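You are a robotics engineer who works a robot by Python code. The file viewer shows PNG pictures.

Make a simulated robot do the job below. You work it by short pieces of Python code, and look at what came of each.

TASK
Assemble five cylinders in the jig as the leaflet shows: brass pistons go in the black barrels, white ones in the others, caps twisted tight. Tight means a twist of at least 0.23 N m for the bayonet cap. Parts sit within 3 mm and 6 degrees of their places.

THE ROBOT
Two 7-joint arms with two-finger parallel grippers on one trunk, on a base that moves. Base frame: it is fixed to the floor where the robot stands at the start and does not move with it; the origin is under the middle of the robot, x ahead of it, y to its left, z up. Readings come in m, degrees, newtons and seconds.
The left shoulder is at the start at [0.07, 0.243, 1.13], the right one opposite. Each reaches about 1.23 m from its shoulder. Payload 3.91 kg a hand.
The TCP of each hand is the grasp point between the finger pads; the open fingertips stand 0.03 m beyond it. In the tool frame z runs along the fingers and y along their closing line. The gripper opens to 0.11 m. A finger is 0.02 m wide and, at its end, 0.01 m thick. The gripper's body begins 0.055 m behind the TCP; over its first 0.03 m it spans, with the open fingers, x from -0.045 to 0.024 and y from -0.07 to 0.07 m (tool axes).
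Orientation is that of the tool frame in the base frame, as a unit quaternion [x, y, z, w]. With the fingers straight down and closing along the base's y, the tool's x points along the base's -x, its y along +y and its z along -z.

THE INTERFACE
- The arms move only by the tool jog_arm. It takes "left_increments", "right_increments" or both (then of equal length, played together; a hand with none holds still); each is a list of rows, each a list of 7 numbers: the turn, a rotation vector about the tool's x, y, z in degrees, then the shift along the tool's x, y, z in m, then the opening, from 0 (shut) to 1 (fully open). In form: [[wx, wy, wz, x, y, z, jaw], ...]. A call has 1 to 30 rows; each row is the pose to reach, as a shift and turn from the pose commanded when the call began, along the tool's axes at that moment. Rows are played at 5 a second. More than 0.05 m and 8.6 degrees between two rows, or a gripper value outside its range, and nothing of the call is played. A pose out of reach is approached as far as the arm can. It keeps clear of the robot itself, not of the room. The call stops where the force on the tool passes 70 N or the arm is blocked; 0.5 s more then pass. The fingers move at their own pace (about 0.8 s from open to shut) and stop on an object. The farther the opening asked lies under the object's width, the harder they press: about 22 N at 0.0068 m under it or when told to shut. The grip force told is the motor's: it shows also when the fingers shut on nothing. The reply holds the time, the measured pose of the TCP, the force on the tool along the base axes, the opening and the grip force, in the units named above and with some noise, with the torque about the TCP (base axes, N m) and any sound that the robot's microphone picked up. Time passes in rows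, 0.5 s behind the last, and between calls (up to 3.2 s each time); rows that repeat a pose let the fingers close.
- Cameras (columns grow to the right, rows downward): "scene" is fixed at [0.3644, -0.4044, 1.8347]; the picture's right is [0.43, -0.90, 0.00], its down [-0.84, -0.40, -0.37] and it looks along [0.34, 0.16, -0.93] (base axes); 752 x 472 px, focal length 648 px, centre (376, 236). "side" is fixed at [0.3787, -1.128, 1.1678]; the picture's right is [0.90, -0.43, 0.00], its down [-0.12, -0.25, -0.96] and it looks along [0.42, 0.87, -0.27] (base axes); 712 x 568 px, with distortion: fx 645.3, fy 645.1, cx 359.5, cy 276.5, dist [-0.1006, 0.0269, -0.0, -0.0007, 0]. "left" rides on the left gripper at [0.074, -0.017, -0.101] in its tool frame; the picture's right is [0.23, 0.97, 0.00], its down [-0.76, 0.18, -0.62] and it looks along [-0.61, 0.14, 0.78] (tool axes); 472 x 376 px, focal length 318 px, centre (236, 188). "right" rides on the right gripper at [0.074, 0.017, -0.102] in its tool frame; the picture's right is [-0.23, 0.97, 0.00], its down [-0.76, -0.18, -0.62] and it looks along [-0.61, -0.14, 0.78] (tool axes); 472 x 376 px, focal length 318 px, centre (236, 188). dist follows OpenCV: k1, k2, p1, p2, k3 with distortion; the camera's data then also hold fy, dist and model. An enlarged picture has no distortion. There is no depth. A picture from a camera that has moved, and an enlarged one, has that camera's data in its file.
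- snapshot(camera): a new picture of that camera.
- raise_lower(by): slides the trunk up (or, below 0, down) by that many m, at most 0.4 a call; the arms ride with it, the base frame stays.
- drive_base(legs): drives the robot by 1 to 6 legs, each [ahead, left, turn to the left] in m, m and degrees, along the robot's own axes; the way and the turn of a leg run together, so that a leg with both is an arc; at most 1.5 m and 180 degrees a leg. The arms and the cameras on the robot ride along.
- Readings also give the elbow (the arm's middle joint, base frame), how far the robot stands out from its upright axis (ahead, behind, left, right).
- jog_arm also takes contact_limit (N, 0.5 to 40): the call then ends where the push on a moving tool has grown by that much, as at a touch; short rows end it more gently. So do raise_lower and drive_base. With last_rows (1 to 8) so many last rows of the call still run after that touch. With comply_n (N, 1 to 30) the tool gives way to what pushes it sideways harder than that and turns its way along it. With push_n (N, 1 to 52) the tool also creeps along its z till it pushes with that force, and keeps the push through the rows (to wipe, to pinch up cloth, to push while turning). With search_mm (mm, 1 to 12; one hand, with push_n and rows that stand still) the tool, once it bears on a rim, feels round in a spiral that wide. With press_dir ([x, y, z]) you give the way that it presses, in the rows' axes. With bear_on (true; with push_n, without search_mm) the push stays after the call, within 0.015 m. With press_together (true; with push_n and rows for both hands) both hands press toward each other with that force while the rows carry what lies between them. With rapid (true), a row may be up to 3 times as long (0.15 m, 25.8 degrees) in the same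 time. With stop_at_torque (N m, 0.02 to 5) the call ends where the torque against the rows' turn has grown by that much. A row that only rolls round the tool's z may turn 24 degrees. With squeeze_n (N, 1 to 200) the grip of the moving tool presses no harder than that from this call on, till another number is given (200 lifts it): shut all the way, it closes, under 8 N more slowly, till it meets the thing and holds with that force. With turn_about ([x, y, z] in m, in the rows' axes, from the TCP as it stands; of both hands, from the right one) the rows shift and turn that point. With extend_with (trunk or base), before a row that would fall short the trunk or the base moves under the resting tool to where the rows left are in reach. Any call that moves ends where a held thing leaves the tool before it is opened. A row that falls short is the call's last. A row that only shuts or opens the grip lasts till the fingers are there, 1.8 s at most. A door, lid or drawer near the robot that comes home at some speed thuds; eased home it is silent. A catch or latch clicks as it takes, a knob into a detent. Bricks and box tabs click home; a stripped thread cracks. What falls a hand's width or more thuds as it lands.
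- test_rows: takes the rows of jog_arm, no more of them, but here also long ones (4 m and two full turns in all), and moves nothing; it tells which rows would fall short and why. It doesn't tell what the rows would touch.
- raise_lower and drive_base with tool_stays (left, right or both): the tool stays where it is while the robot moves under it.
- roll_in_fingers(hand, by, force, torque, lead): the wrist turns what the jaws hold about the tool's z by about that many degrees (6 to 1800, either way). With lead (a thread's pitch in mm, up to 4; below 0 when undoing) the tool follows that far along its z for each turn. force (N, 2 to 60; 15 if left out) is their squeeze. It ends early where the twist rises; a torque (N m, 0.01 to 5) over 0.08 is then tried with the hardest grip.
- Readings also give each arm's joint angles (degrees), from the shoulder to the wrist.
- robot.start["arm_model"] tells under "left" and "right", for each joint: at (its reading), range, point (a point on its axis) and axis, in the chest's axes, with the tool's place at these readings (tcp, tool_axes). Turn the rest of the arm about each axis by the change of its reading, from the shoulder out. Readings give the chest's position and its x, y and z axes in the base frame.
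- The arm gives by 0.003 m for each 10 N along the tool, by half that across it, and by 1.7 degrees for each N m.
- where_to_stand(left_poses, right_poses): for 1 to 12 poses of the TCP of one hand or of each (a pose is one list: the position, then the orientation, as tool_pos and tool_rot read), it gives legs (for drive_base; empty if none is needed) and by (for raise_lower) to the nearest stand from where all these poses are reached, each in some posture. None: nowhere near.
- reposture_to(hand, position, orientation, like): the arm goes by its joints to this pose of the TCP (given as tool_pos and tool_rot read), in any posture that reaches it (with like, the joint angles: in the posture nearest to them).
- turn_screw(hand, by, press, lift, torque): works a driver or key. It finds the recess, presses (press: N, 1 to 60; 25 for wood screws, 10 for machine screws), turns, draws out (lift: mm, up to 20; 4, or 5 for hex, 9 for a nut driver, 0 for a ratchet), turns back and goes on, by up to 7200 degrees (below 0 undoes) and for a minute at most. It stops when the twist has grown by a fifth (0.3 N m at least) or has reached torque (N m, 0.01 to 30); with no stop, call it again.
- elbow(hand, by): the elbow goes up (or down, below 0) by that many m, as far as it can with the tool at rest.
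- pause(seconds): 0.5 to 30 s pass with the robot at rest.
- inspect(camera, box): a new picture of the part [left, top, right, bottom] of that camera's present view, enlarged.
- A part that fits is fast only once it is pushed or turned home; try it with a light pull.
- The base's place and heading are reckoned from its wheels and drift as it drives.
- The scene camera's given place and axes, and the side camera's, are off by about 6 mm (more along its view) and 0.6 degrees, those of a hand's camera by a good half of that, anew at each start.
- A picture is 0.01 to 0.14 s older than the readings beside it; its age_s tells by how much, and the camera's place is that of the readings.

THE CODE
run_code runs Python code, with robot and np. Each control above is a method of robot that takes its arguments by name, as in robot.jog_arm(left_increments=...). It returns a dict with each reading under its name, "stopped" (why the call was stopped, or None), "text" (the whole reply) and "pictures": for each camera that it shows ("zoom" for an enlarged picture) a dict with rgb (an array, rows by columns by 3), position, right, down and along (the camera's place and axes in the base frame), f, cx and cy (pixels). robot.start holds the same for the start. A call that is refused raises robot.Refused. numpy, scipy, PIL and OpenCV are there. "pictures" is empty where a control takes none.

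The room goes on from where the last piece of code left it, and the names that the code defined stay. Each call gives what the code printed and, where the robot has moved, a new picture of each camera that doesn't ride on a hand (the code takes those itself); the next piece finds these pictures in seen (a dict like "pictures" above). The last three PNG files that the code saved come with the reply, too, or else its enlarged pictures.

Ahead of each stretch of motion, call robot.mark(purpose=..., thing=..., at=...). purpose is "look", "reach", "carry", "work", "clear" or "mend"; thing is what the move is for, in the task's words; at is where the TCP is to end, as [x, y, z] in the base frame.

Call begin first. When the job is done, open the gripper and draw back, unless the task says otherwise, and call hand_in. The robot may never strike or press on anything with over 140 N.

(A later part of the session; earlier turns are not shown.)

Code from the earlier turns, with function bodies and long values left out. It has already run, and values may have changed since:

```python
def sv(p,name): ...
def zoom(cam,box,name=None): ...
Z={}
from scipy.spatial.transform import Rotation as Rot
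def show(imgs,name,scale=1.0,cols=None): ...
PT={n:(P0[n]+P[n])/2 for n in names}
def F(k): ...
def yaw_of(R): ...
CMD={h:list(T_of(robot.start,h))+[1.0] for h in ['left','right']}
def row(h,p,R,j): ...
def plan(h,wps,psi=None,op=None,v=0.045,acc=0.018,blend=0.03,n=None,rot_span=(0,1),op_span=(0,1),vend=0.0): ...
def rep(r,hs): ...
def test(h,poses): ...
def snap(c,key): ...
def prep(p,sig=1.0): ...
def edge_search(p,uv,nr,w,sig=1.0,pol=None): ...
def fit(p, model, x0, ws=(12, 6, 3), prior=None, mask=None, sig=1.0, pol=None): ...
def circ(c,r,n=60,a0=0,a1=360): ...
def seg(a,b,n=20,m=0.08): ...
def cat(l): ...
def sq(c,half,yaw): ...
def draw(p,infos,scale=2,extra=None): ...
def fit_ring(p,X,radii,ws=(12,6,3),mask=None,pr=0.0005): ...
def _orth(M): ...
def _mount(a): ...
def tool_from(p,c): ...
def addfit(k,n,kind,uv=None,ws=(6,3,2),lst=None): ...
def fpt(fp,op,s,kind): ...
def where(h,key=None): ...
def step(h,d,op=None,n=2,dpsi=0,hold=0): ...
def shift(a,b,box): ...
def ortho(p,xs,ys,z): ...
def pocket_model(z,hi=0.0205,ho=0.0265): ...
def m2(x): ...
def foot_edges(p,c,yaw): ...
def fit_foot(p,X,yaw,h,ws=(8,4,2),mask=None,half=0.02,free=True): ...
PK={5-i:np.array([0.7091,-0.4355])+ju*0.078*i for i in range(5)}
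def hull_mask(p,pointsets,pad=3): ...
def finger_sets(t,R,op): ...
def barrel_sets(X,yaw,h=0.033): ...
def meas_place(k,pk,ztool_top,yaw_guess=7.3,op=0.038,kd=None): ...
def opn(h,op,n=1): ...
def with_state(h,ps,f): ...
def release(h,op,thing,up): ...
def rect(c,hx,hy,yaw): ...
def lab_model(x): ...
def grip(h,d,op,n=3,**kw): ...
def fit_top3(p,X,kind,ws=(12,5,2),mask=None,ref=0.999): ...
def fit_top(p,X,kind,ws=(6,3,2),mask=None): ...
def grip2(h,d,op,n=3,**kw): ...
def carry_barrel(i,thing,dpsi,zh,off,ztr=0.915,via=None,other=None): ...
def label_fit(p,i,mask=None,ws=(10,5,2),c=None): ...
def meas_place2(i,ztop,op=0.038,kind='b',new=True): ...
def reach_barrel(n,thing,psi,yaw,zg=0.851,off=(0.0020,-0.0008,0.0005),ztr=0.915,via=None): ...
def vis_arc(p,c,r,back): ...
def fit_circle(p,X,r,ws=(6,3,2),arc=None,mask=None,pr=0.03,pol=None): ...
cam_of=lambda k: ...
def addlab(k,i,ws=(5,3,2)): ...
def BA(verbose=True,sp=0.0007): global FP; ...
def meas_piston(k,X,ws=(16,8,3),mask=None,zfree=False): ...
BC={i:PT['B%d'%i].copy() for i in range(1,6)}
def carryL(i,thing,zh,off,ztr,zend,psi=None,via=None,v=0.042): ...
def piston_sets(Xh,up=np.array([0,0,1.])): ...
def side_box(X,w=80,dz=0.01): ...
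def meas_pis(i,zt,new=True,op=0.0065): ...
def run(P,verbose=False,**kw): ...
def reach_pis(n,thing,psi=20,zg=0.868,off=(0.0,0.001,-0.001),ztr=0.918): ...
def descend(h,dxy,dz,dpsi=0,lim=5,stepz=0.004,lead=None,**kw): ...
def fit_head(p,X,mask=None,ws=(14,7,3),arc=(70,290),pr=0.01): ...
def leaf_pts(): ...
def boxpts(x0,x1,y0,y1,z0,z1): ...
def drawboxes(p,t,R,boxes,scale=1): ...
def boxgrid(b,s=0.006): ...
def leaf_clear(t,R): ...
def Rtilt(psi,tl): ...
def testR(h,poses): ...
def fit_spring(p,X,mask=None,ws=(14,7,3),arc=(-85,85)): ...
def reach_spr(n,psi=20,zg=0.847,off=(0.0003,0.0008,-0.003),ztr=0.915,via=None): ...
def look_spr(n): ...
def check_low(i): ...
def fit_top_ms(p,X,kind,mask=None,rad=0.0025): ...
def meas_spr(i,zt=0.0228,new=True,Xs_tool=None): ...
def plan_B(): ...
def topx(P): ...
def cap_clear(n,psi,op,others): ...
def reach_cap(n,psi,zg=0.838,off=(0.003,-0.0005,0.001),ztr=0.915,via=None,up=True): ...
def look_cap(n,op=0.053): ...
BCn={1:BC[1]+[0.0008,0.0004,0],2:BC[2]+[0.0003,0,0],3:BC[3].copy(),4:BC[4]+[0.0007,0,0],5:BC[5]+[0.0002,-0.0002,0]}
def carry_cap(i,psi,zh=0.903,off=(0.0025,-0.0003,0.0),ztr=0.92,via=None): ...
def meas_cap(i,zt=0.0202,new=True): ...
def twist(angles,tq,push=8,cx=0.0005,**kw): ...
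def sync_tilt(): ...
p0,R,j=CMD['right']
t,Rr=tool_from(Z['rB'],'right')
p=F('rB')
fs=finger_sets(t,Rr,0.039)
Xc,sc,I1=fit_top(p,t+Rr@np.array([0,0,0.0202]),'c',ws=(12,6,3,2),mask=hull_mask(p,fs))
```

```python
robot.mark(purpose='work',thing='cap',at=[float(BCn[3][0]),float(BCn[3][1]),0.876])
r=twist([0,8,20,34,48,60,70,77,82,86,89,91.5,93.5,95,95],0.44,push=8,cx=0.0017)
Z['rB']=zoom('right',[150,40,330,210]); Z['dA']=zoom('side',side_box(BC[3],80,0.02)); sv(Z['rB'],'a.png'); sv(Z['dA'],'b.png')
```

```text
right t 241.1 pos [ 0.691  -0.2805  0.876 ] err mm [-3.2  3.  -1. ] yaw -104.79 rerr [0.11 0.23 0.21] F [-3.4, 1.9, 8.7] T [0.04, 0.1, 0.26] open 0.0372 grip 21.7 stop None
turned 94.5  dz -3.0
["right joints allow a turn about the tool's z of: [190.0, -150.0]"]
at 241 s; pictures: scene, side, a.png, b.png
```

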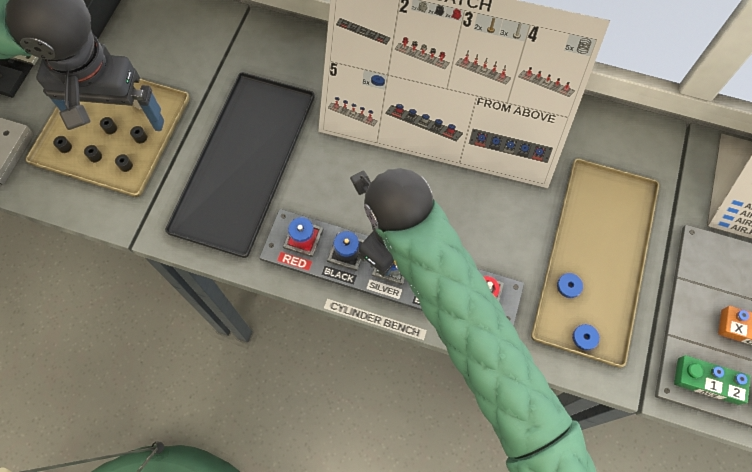

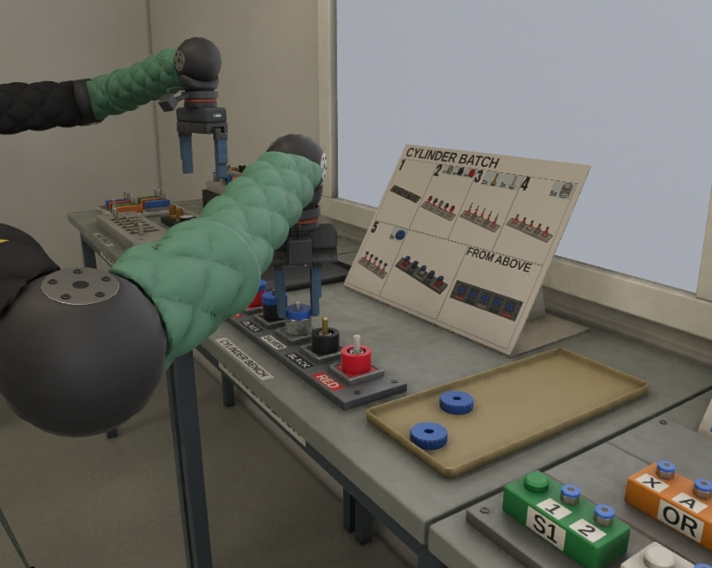

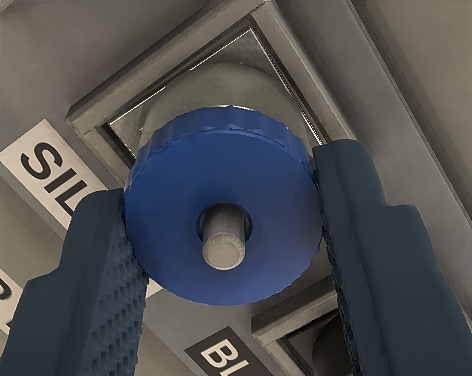

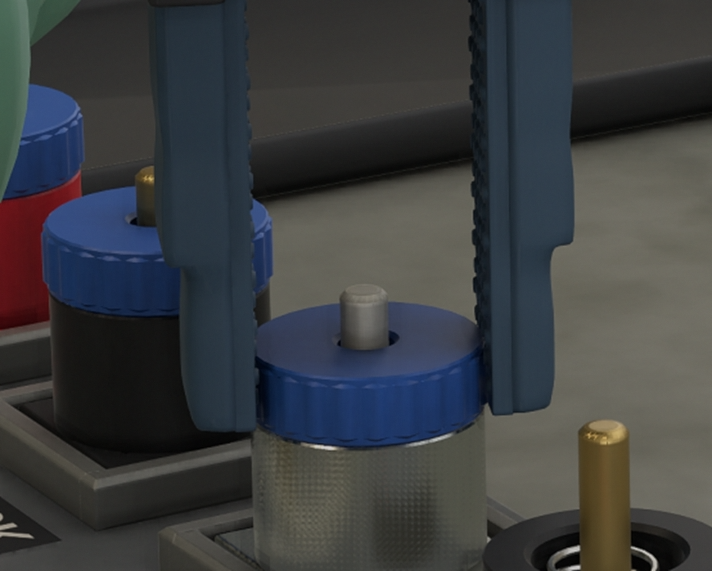

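```python
r=twist([1.5,3,3],0.48,push=None,cx=0.0019)
Z['rB2']=zoom('right',[150,40,330,210]); Z['dA2']=zoom('side',side_box(BC[3],80,0.02)); show([Z['rB'],Z['rB2']],'a.png'); show([Z['dA'],Z['dA2']],'b.png')
```

```text
right t 241.8 pos [ 0.6905 -0.2805  0.8759] err mm [-3.6  2.9 -1. ] yaw -107.09 rerr [0.25 0.04 0.91] F [-5.9, 2.4, 8.0] T [0.15, 0.22, 0.49] open 0.0376 grip 21.9 stop None
turned 2.3  dz -0.1
["right joints allow a turn about the tool's z of: [190.0, -150.0]"]
at 242 s; pictures: scene, side, a.png, b.png
```

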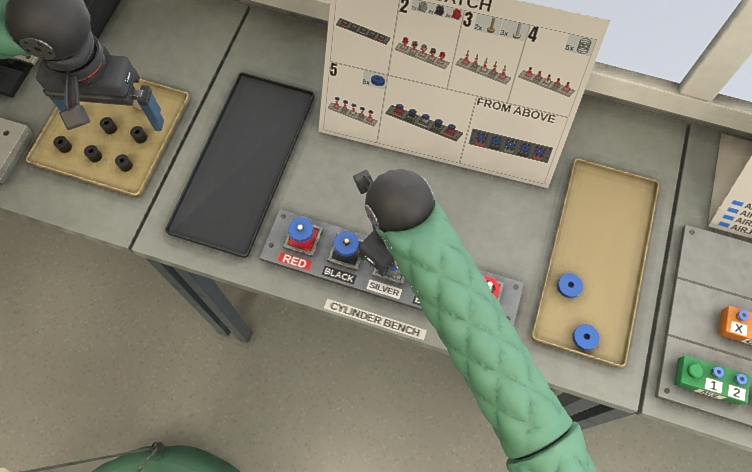

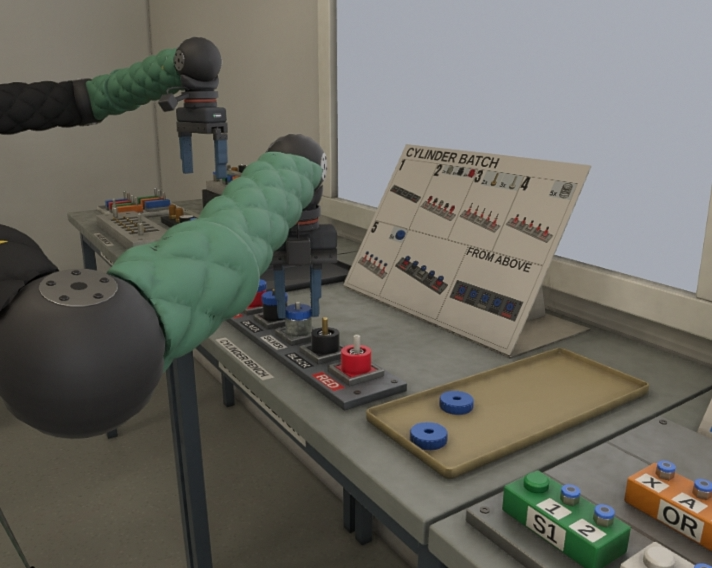

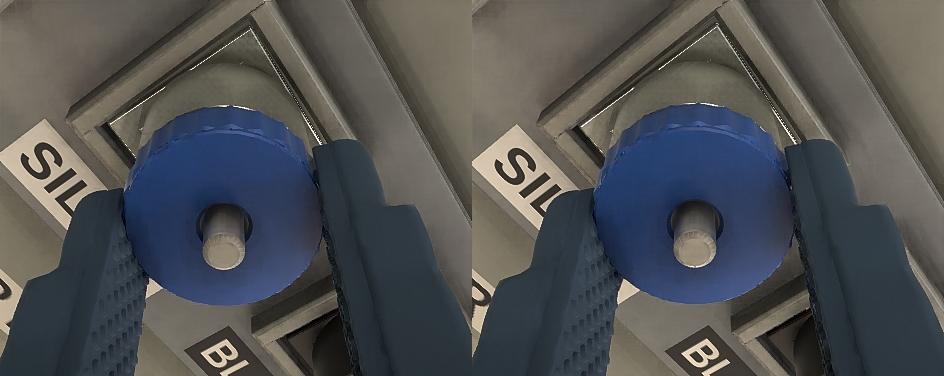

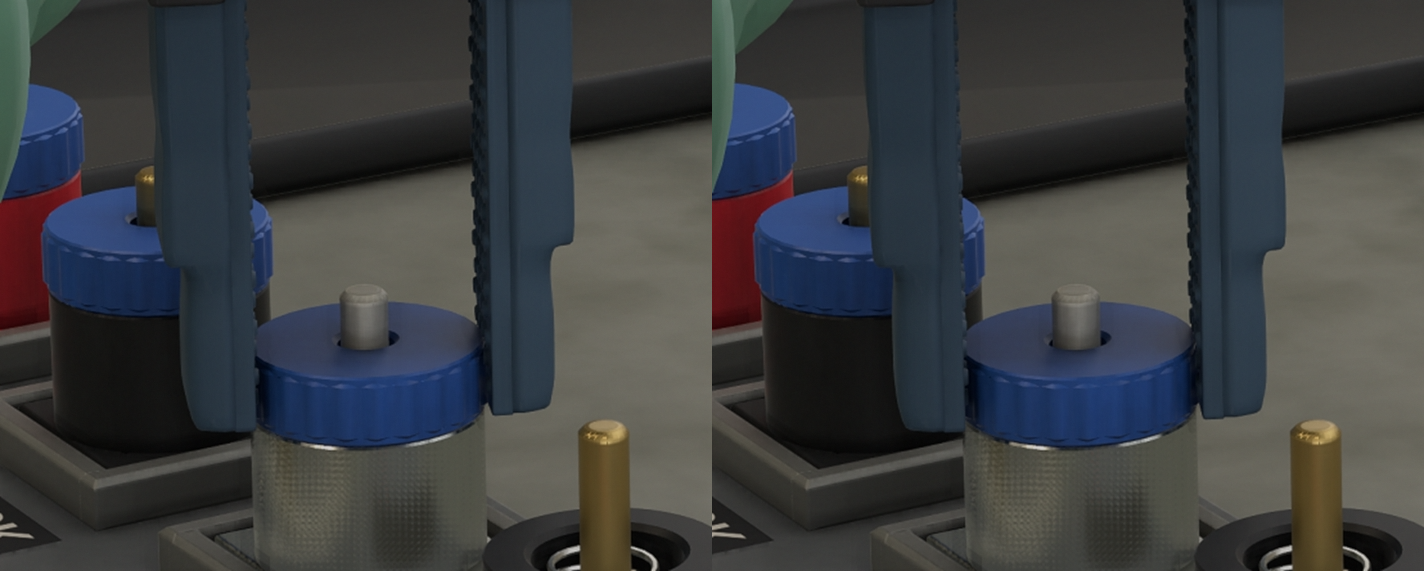

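```python
r=release('right',0.053,'cap',0.0)
CMD['right'][1]=Rot.from_euler('z',-0.33,degrees=True).as_matrix()@CMD['right'][1]
print(CMD['right'])
dv=reach_cap('c3',-83,zg=0.851,ztr=0.924,off=(0.0033,-0.0014,0.001))
print(dv)
```

```text
right t 243.4 pos [ 0.6891 -0.2831  0.876 ] err mm [-5.   0.3 -0.9] yaw -106.99 rerr [0.28 0.2  1.01] F [-0.5, -0.3, -0.6] T [0.04, 0.03, -0.02] open 0.0535 grip 0.1 stop None
[array([ 0.6941, -0.2834,  0.8769]), array([[ 0.3145,  0.9493,  0.    ],
       [ 0.9493, -0.3145, -0.    ],
       [ 0.    ,  0.    , -1.    ]]), 0.4818181818181818]
right t 246.3 pos [ 0.7851 -0.5585  0.8479] err mm [-2.2  1.  -4.1] yaw -83.03 rerr [ 0.23  0.26 -0.03] F [1.2, -0.5, -0.7] T [0.0, 0.0, -0.03] open 0.0535 grip 0.0 stop None
right cam-tool [ 0.785  -0.5593  0.8476] cmd-t mm [ 2.35 -0.22  4.43] read-t [0.13 0.78 0.33] yaw -82.90 rerr [0.2  0.23 0.1 ]
[ 0.7843 -0.5571  0.8144] scale 1.0067 0.8207547169811321 in tool [ 2.0953 -0.2371 33.1812] by scale [ 2.2138 -0.2087 32.9511] world [ -0.6104   2.2854 -32.9412]
[-0.0006  0.0023 -0.0329]
at 246 s; pictures: scene, side, a.png
```

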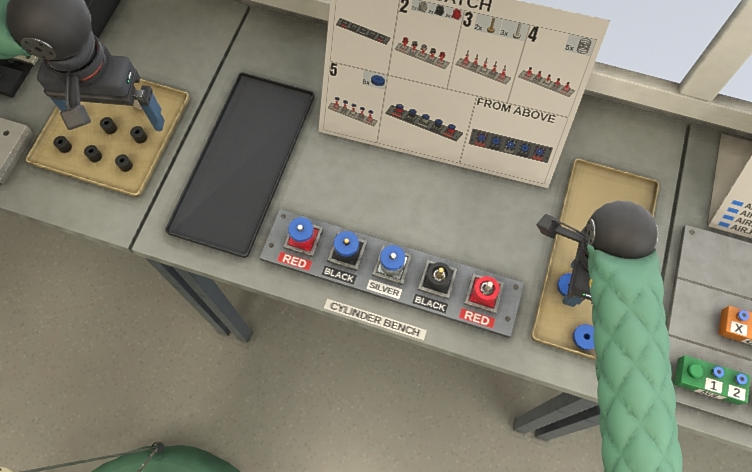

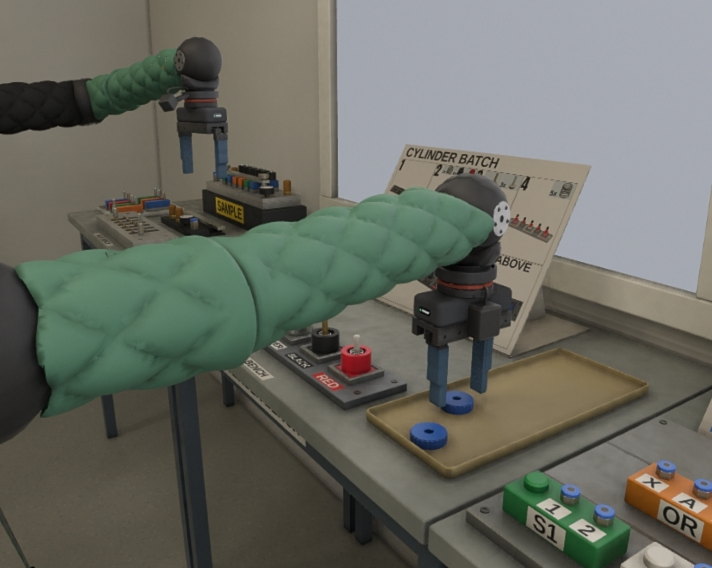

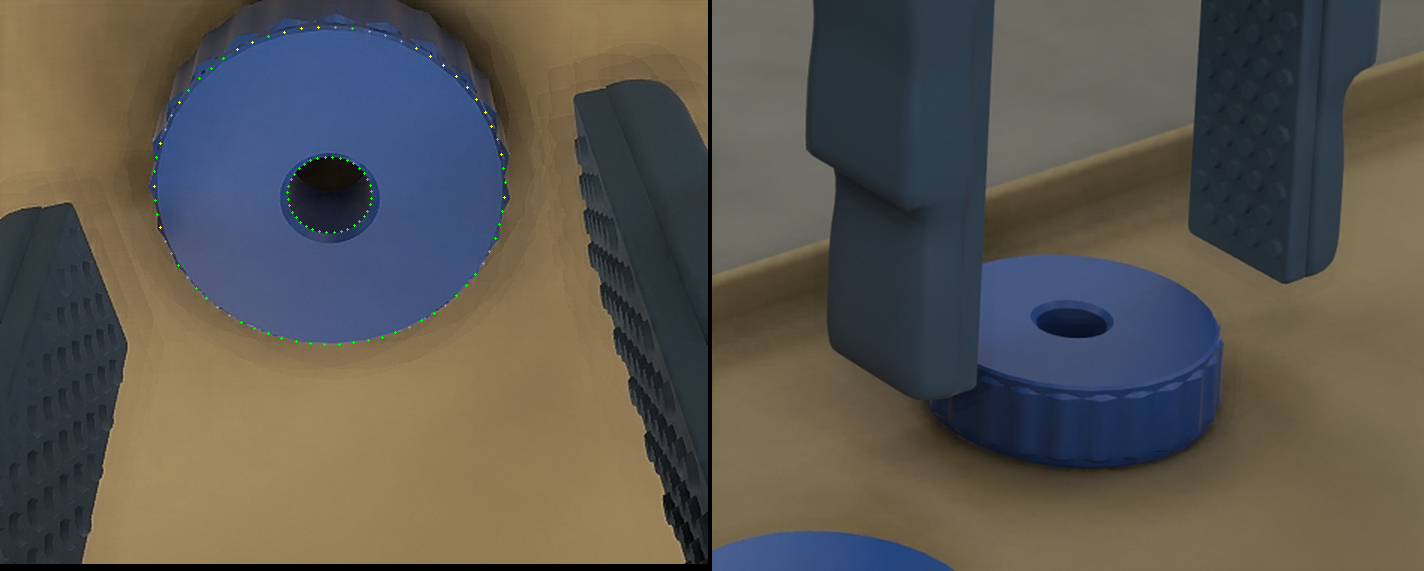

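```python
CMD['right'][0]=CMD['right'][0]+np.array([0,0,-0.0043])
p0,R,j=CMD['right']
d3=np.array([-0.0004,0.002,-0.0127])
r=run({'right':[(p0+np.array(d),R,j) for d in ([-0.0004,0.002,-0.007],d3)]+[(p0+d3,R,0.0)]*3})
if 0.036<r['right_opening']<0.041:
    r=carry_cap(4,-10,zh=0.904,off=(0.0035,-0.002,0))
    M=meas_cap(4)
```

```text
right t 247.9 pos [ 0.7854 -0.5574  0.8356] err mm [-1.5  0.1  0.6] yaw -82.87 rerr [-0.02  0.32  0.13] F [0.2, 0.2, -0.2] T [-0.02, -0.02, -0.02] open 0.0385 grip 22.3 stop None
right t 251.4 pos [ 0.7017 -0.3577  0.9037] err mm [-2.1  2.5 -0.3] yaw -10.10 rerr [ 0.1  -0.12 -0.1 ] F [-0.1, -0.4, -1.0] T [0.01, -0.01, 0.0] open 0.0385 grip 21.9 stop None
right cam-tool [ 0.7031 -0.3572  0.9023] cmd-t mm [ 0.74 -3.    1.66] read-t [-1.41 -0.48  1.36] yaw -10.10 rerr [ 0.11 -0.08 -0.1 ]
cap in tool [-0.5659 -0.1685 20.2002] scale 1.0054 0.8863636363636364
label: pocket [ 0.6978 -0.3565] yaw 7.27 z 0.8107 0.9 40
barrel-cap: by label [ -5.0781   0.2695 -27.039 ] by rim [-6.2128  1.8118] 0.8028169014084507 71 rod offset [-0.7 -0.4]
at 251 s; pictures: scene, side, a.png, b.png
```

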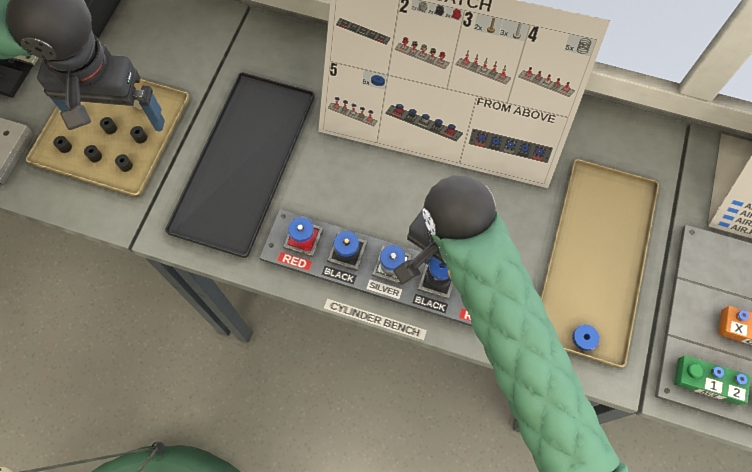

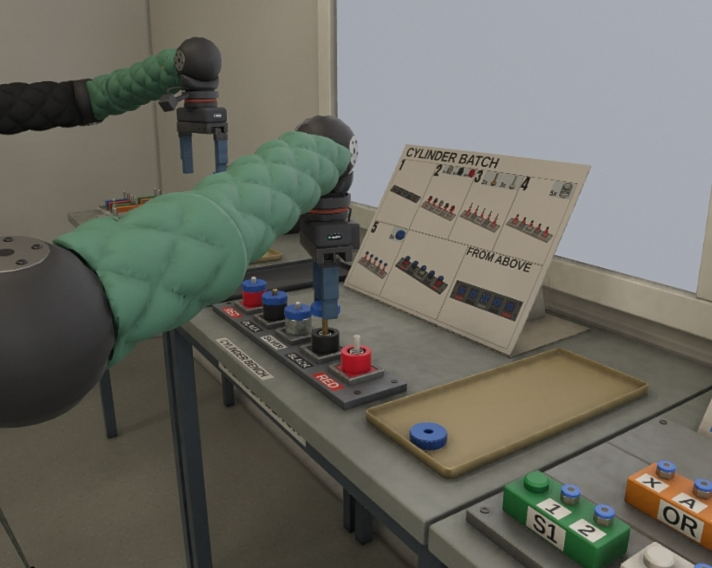

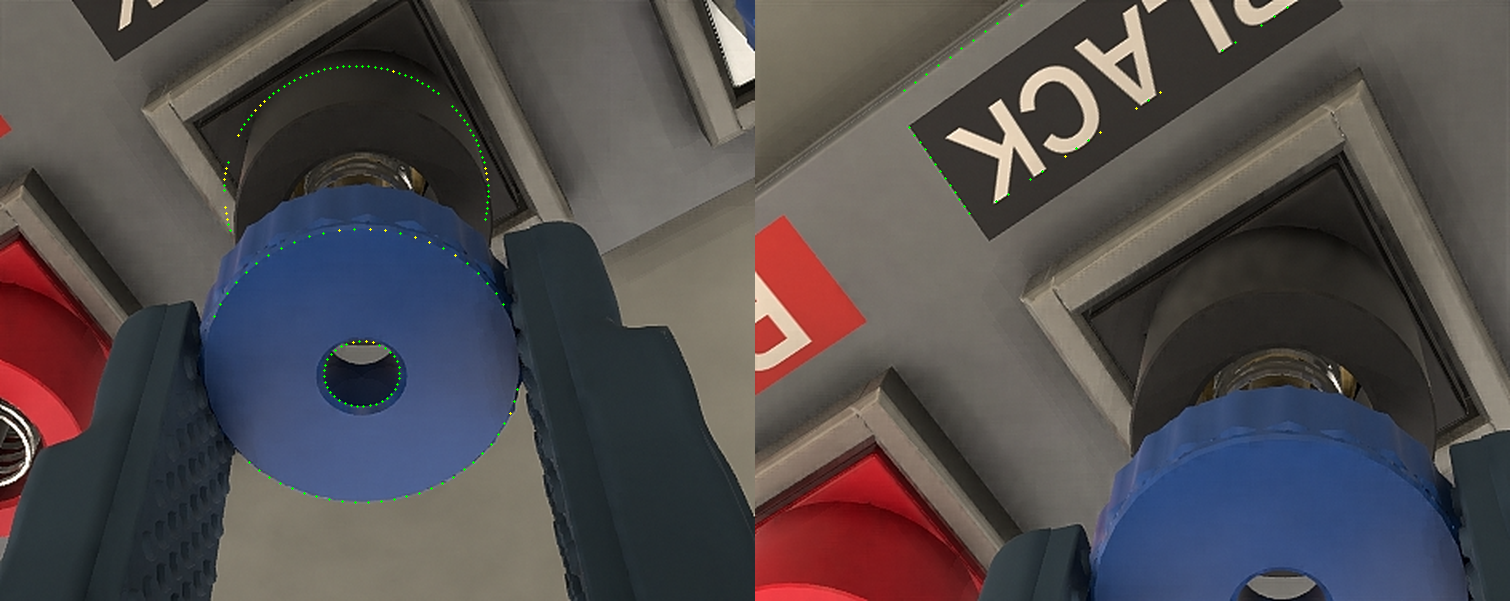

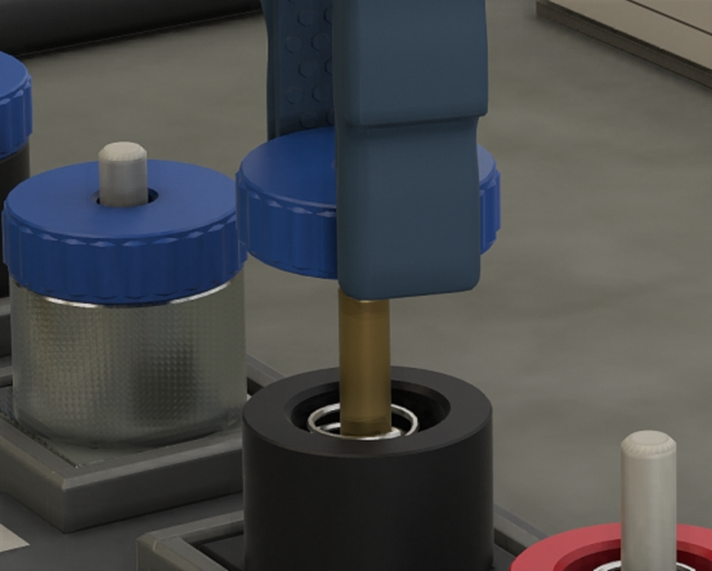

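```python
M=meas_cap(4)
```

```text
right cam-tool [ 0.7031 -0.3572  0.9023] cmd-t mm [ 0.74 -3.    1.66] read-t [-1.41 -0.48  1.36] yaw -10.10 rerr [ 0.11 -0.08 -0.1 ]
cap in tool [-0.5675 -0.1721 20.2002] scale 1.0053 0.8863636363636364
label: pocket [ 0.6978 -0.3565] yaw 7.26 z 0.8107 0.9 40
barrel-cap: by label [ -5.0792   0.2735 -27.039 ] by rim [-6.1358  1.902 ] 0.75 76 rod offset [-0.7 -0.4]
at 251 s; pictures: a.png, b.png
```

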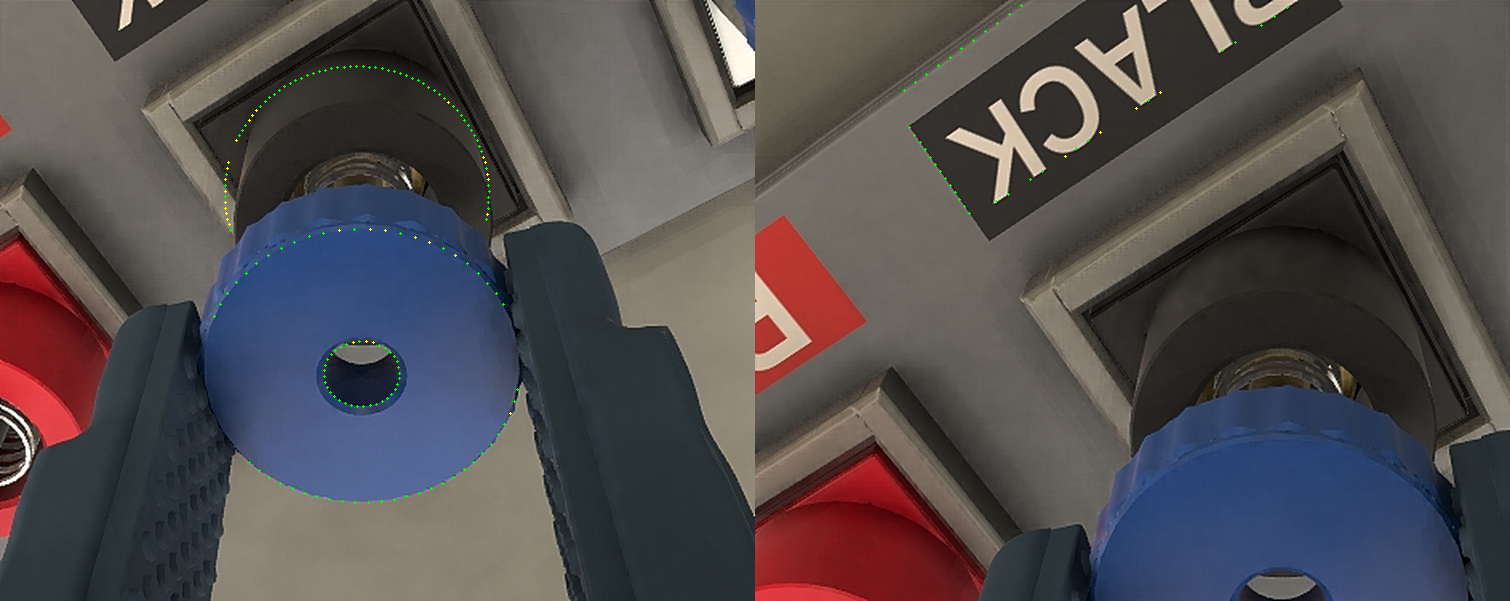

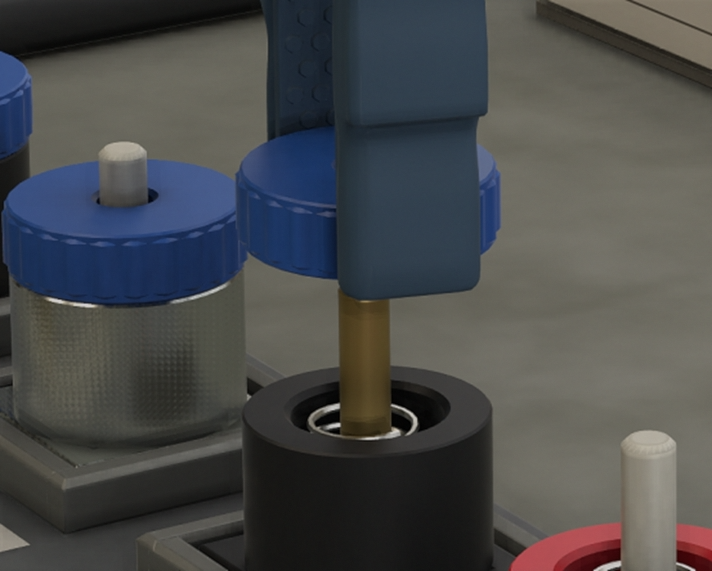

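```python
_lf0=label_fit
def label_fit(p,i,mask=None,ws=(10,5,2),c=None):
    c0=PK[i] if c is None else c; best=None
    for dx in (0,0.002,-0.002,0.004):
        for dy in (0,0.002,-0.002):
            try: res=_lf0(p,i,mask=mask,ws=(6,3,2),c=np.array(c0[:2])+[dx,dy])
            except Exception as e: continue
            s=res[2]['ok'].sum()*res[2]['frac']
            if best is None or s>best[0]: best=(s,res)
    return best[1]
M=meas_cap(4,new=False)
```

```text
cap in tool [-0.5675 -0.1721 20.2002] scale 1.0053 0.8863636363636364
label: pocket [ 0.7013 -0.356 ] yaw 7.29 z 0.8108 1.0 58
barrel-cap: by label [ -1.547    0.7509 -26.5817] by rim [-1.5771  1.0386] 0.96875 64 rod offset [-0.7 -0.4]
at 251 s; pictures: a.png, b.png
```

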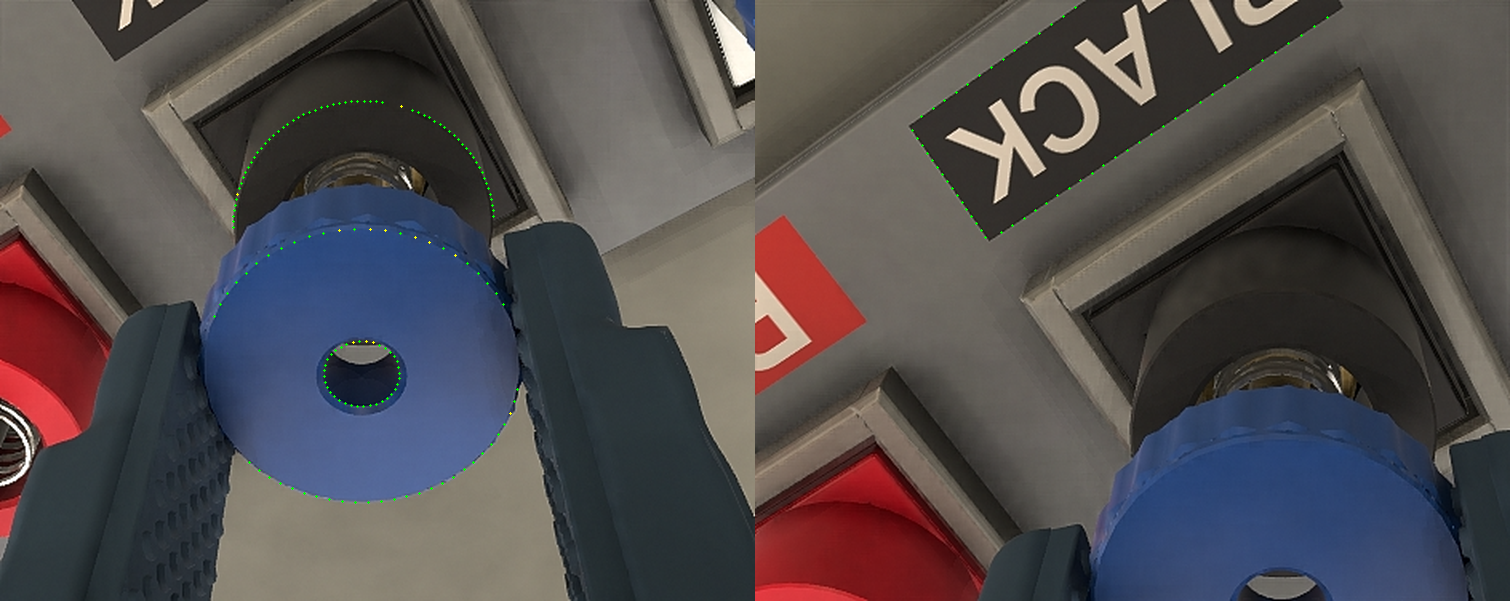

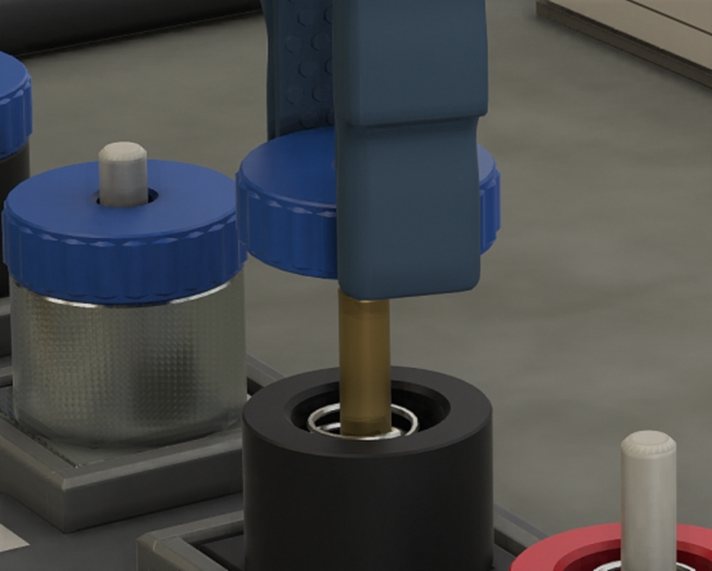

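```python
r=descend('right',[-0.0015,0.001],-0.032,lim=7,stepz=0.004,lead=[-0.001])
M=meas_cap(4)
```

```text
right t 254.0 pos [ 0.7006 -0.3576  0.8767] err mm [-1.7  1.6  4.7] yaw -10.10 rerr [ 0.09 -0.24 -0.1 ] F [2.3, 1.4, 0.1] T [0.02, -0.07, -0.01] open 0.0385 grip 22.0 stop stopped in row 9 (right hand): the force on the tool changed by as much as was asked; the commanded pose now lies on the row's line, as far along as the tool got
went down mm 26.999999999999915
right cam-tool [ 0.7004 -0.358   0.8753] cmd-t mm [ 1.94 -1.23  1.69] read-t [0.19 0.39 1.39] yaw -10.02 rerr [ 0.12 -0.22 -0.02]
cap in tool [-0.2362 -0.0555 20.2007] scale 1.0201 0.7558139534883721
label: pocket [ 0.7001 -0.357 ] yaw 7.38 z 0.8107 1.0 69
barrel-cap: by label [0.2013 0.3712 0.3793] by rim [0.2013 0.3712] 0.0 0 rod offset [-0.7 -0.4]
at 254 s; pictures: scene, side, a.png, b.png
```

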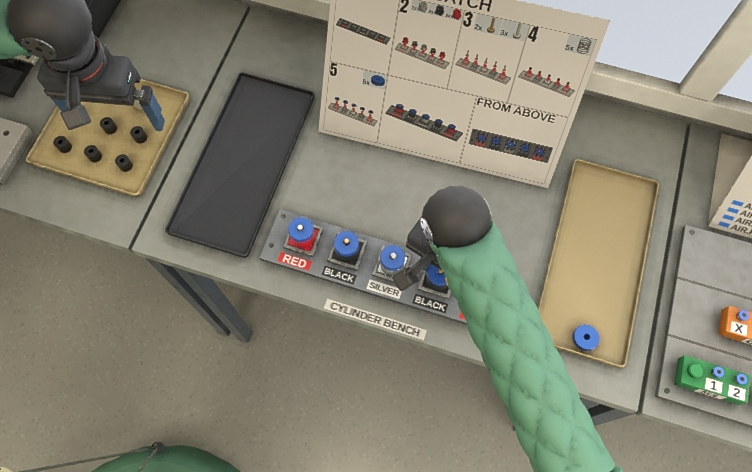

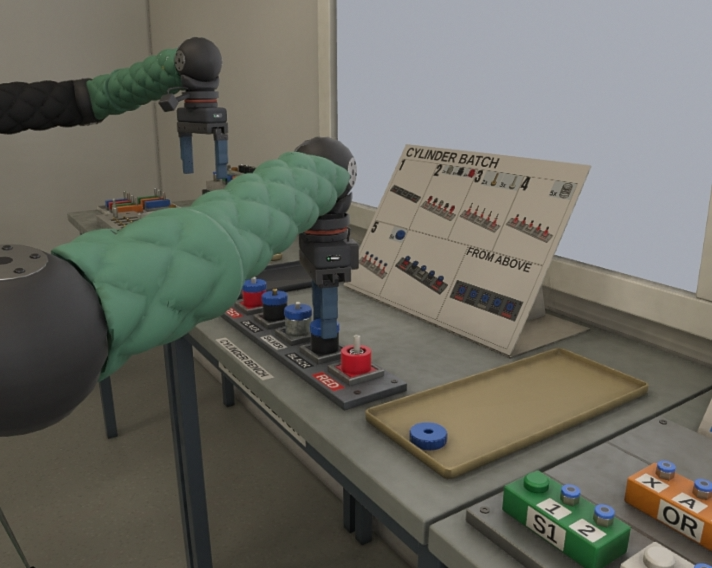

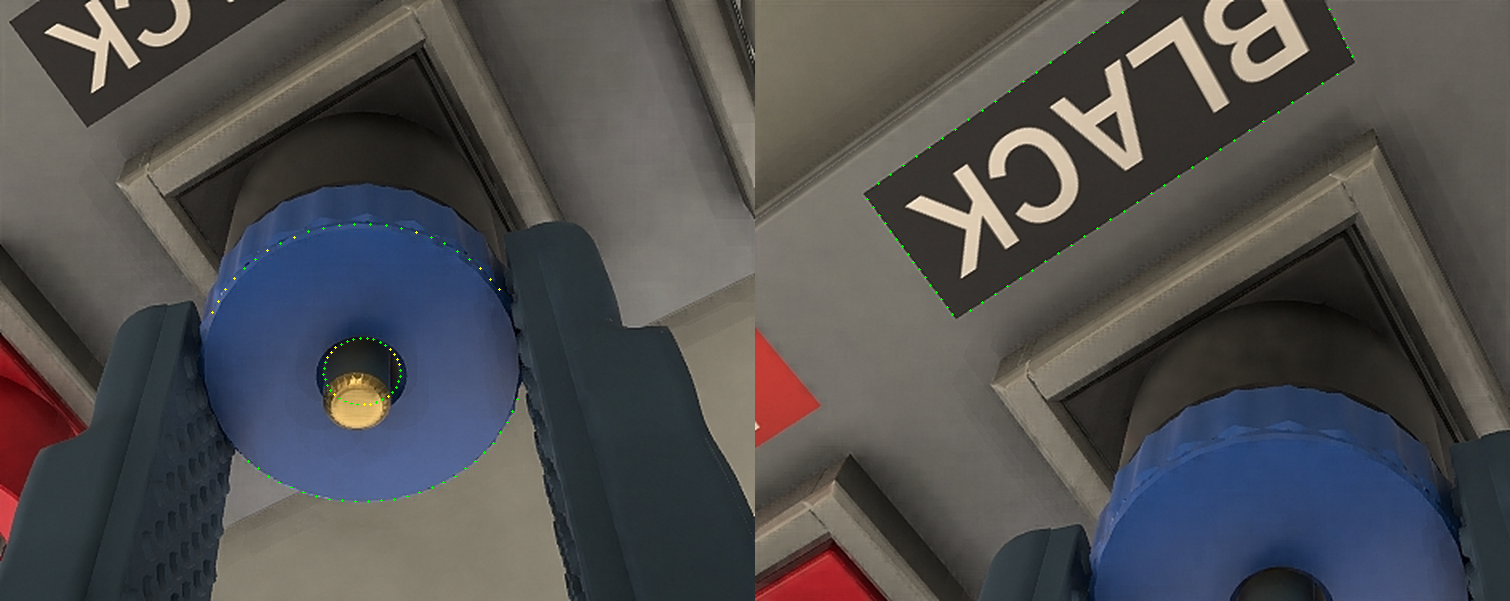

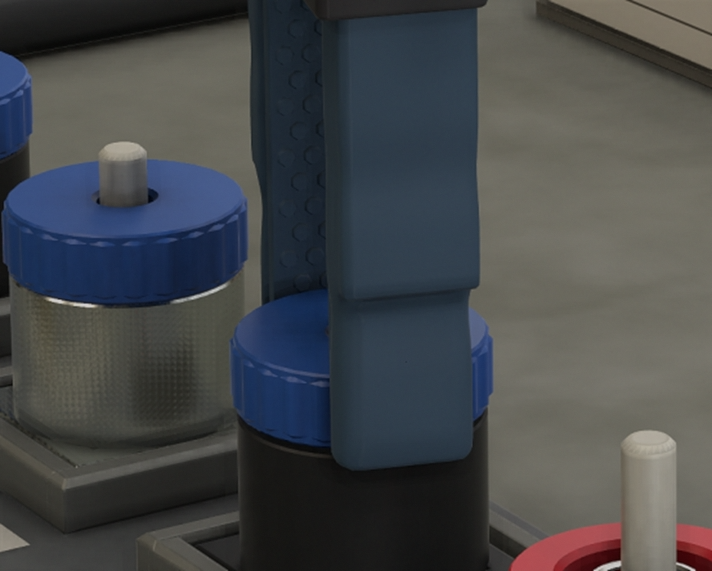

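```python
robot.mark(purpose='work',thing='cap',at=[float(BCn[4][0]),float(BCn[4][1]),0.876])
r=twist([0,8,20,34,48,60,70,78,84,88,91,93.5,95,96,96],0.48,push=8,cx=-0.0002)
Z['rB']=zoom('right',[150,40,330,210]); Z['dA']=zoom('side',side_box(BC[4],80,0.02)); sv(Z['rB'],'a.png'); sv(Z['dA'],'b.png')
```

```text
right t 257.9 pos [ 0.7011 -0.3569  0.8732] err mm [-1.5  2.2 -0.3] yaw -105.44 rerr [ 0.3  -0.21  0.56] F [1.6, 0.9, 7.6] T [0.05, 0.02, 0.31] open 0.0385 grip 21.7 stop None
turned 95.3  dz -3.5
["right joints allow a turn about the tool's z of: [200.0, -140.0]"]
at 258 s; pictures: scene, side, a.png, b.png
```

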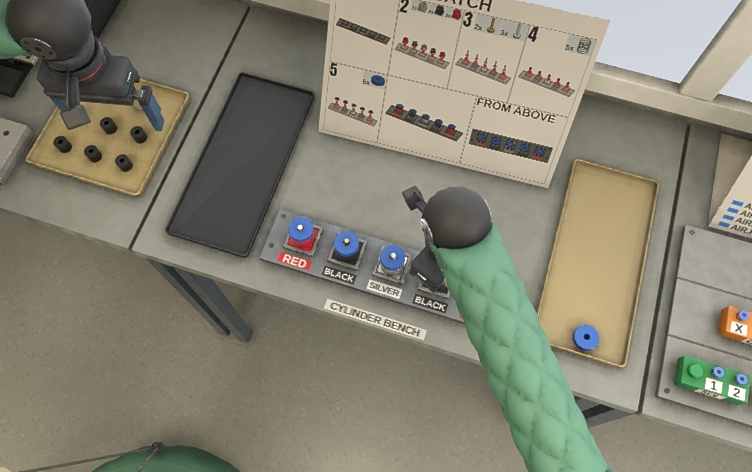

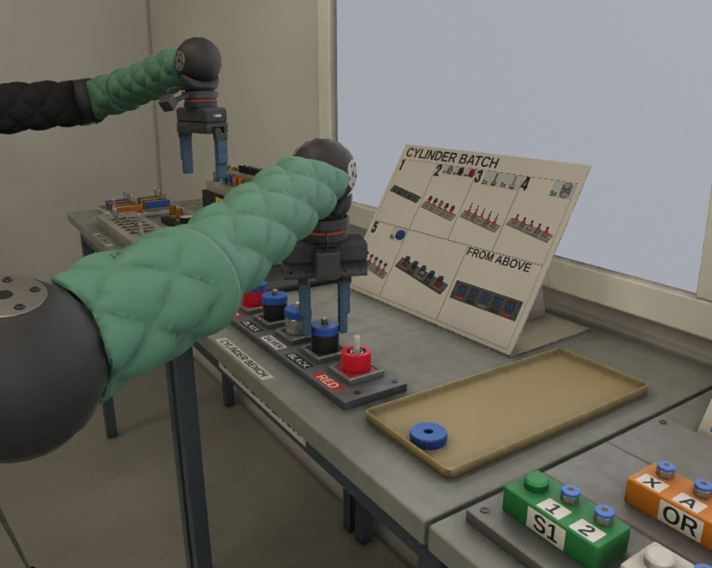

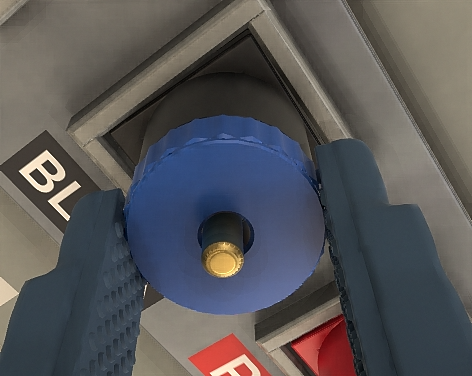

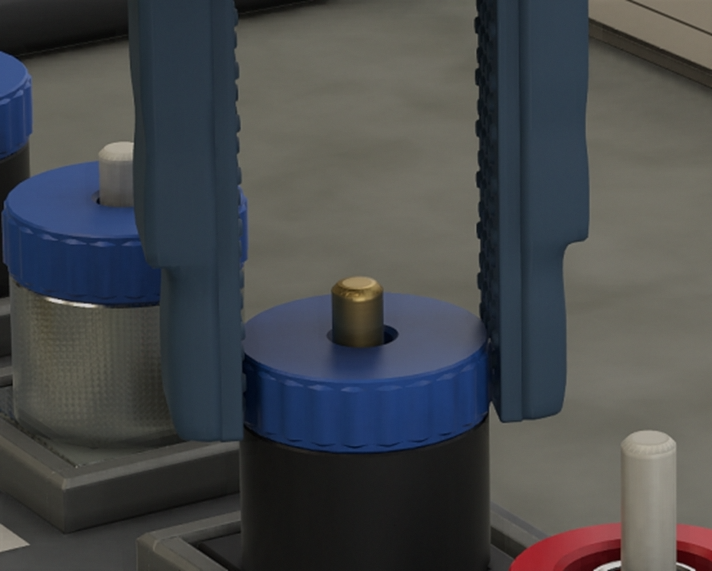

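```python
r=twist([1,1.8,1.8],0.48,push=None,cx=-0.0002)
print(test('right',[([0.7026,-0.359,0.924],-105),([0.717,-0.609,0.90],5),([0.717,-0.609,0.835],5)]))
```

```text
right t 258.7 pos [ 0.7013 -0.3569  0.8729] err mm [-1.3  2.2 -0.3] yaw -107.25 rerr [0.09 0.07 0.55] F [-0.9, 0.0, 6.2] T [0.02, 0.07, 0.3] open 0.0385 grip 22.2 stop None
turned 1.8  dz -0.3
["right joints allow a turn about the tool's z of: [200.0, -140.0]"]
every row is in reach
None
at 259 s; pictures: scene, side
```

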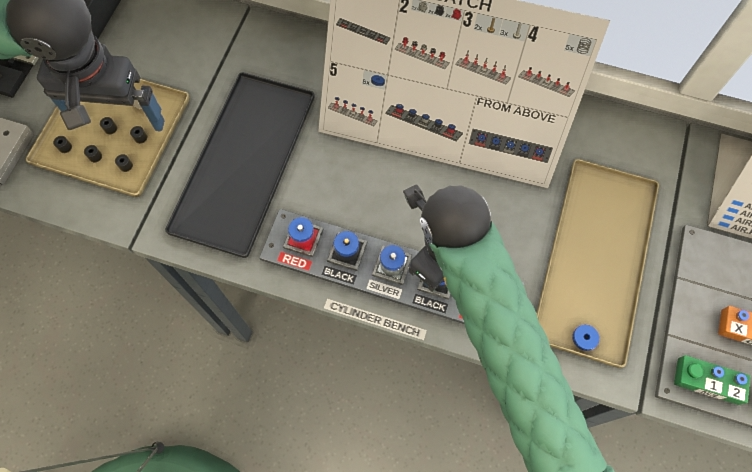

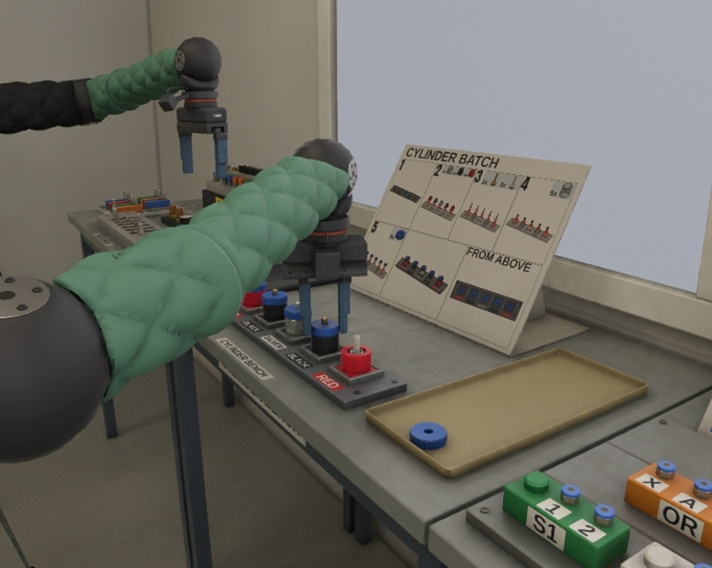

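```python
Z['rB2']=zoom('right',[150,40,330,210]); Z['dA2']=zoom('side',side_box(BC[4],80,0.02))
from PIL import Image
a=Z['rB']['rgb']; b=Z['rB2']['rgb']; print(a.shape,b.shape)
def cr(x,box,s): return np.array(Image.fromarray(x).crop(box).resize(((box[2]-box[0])*s,(box[3]-box[1])*s),Image.BICUBIC))
g=lambda x:(255*np.clip(x/255.*1.5,0,1)**0.7).astype(np.uint8)
Image.fromarray(np.vstack([g(cr(a,(100,90,360,200),5)),g(cr(b,(100,90,360,200),5))])).save('a.png')
a=Z['dA']['rgb']; b=Z['dA2']['rgb']
Image.fromarray(np.vstack([g(cr(a,(220,340,520,470),4)),g(cr(b,(220,340,520,470),4))])).save('b.png')
```

```text
(376, 472, 3) (376, 472, 3)
at 259 s; pictures: a.png, b.png
```

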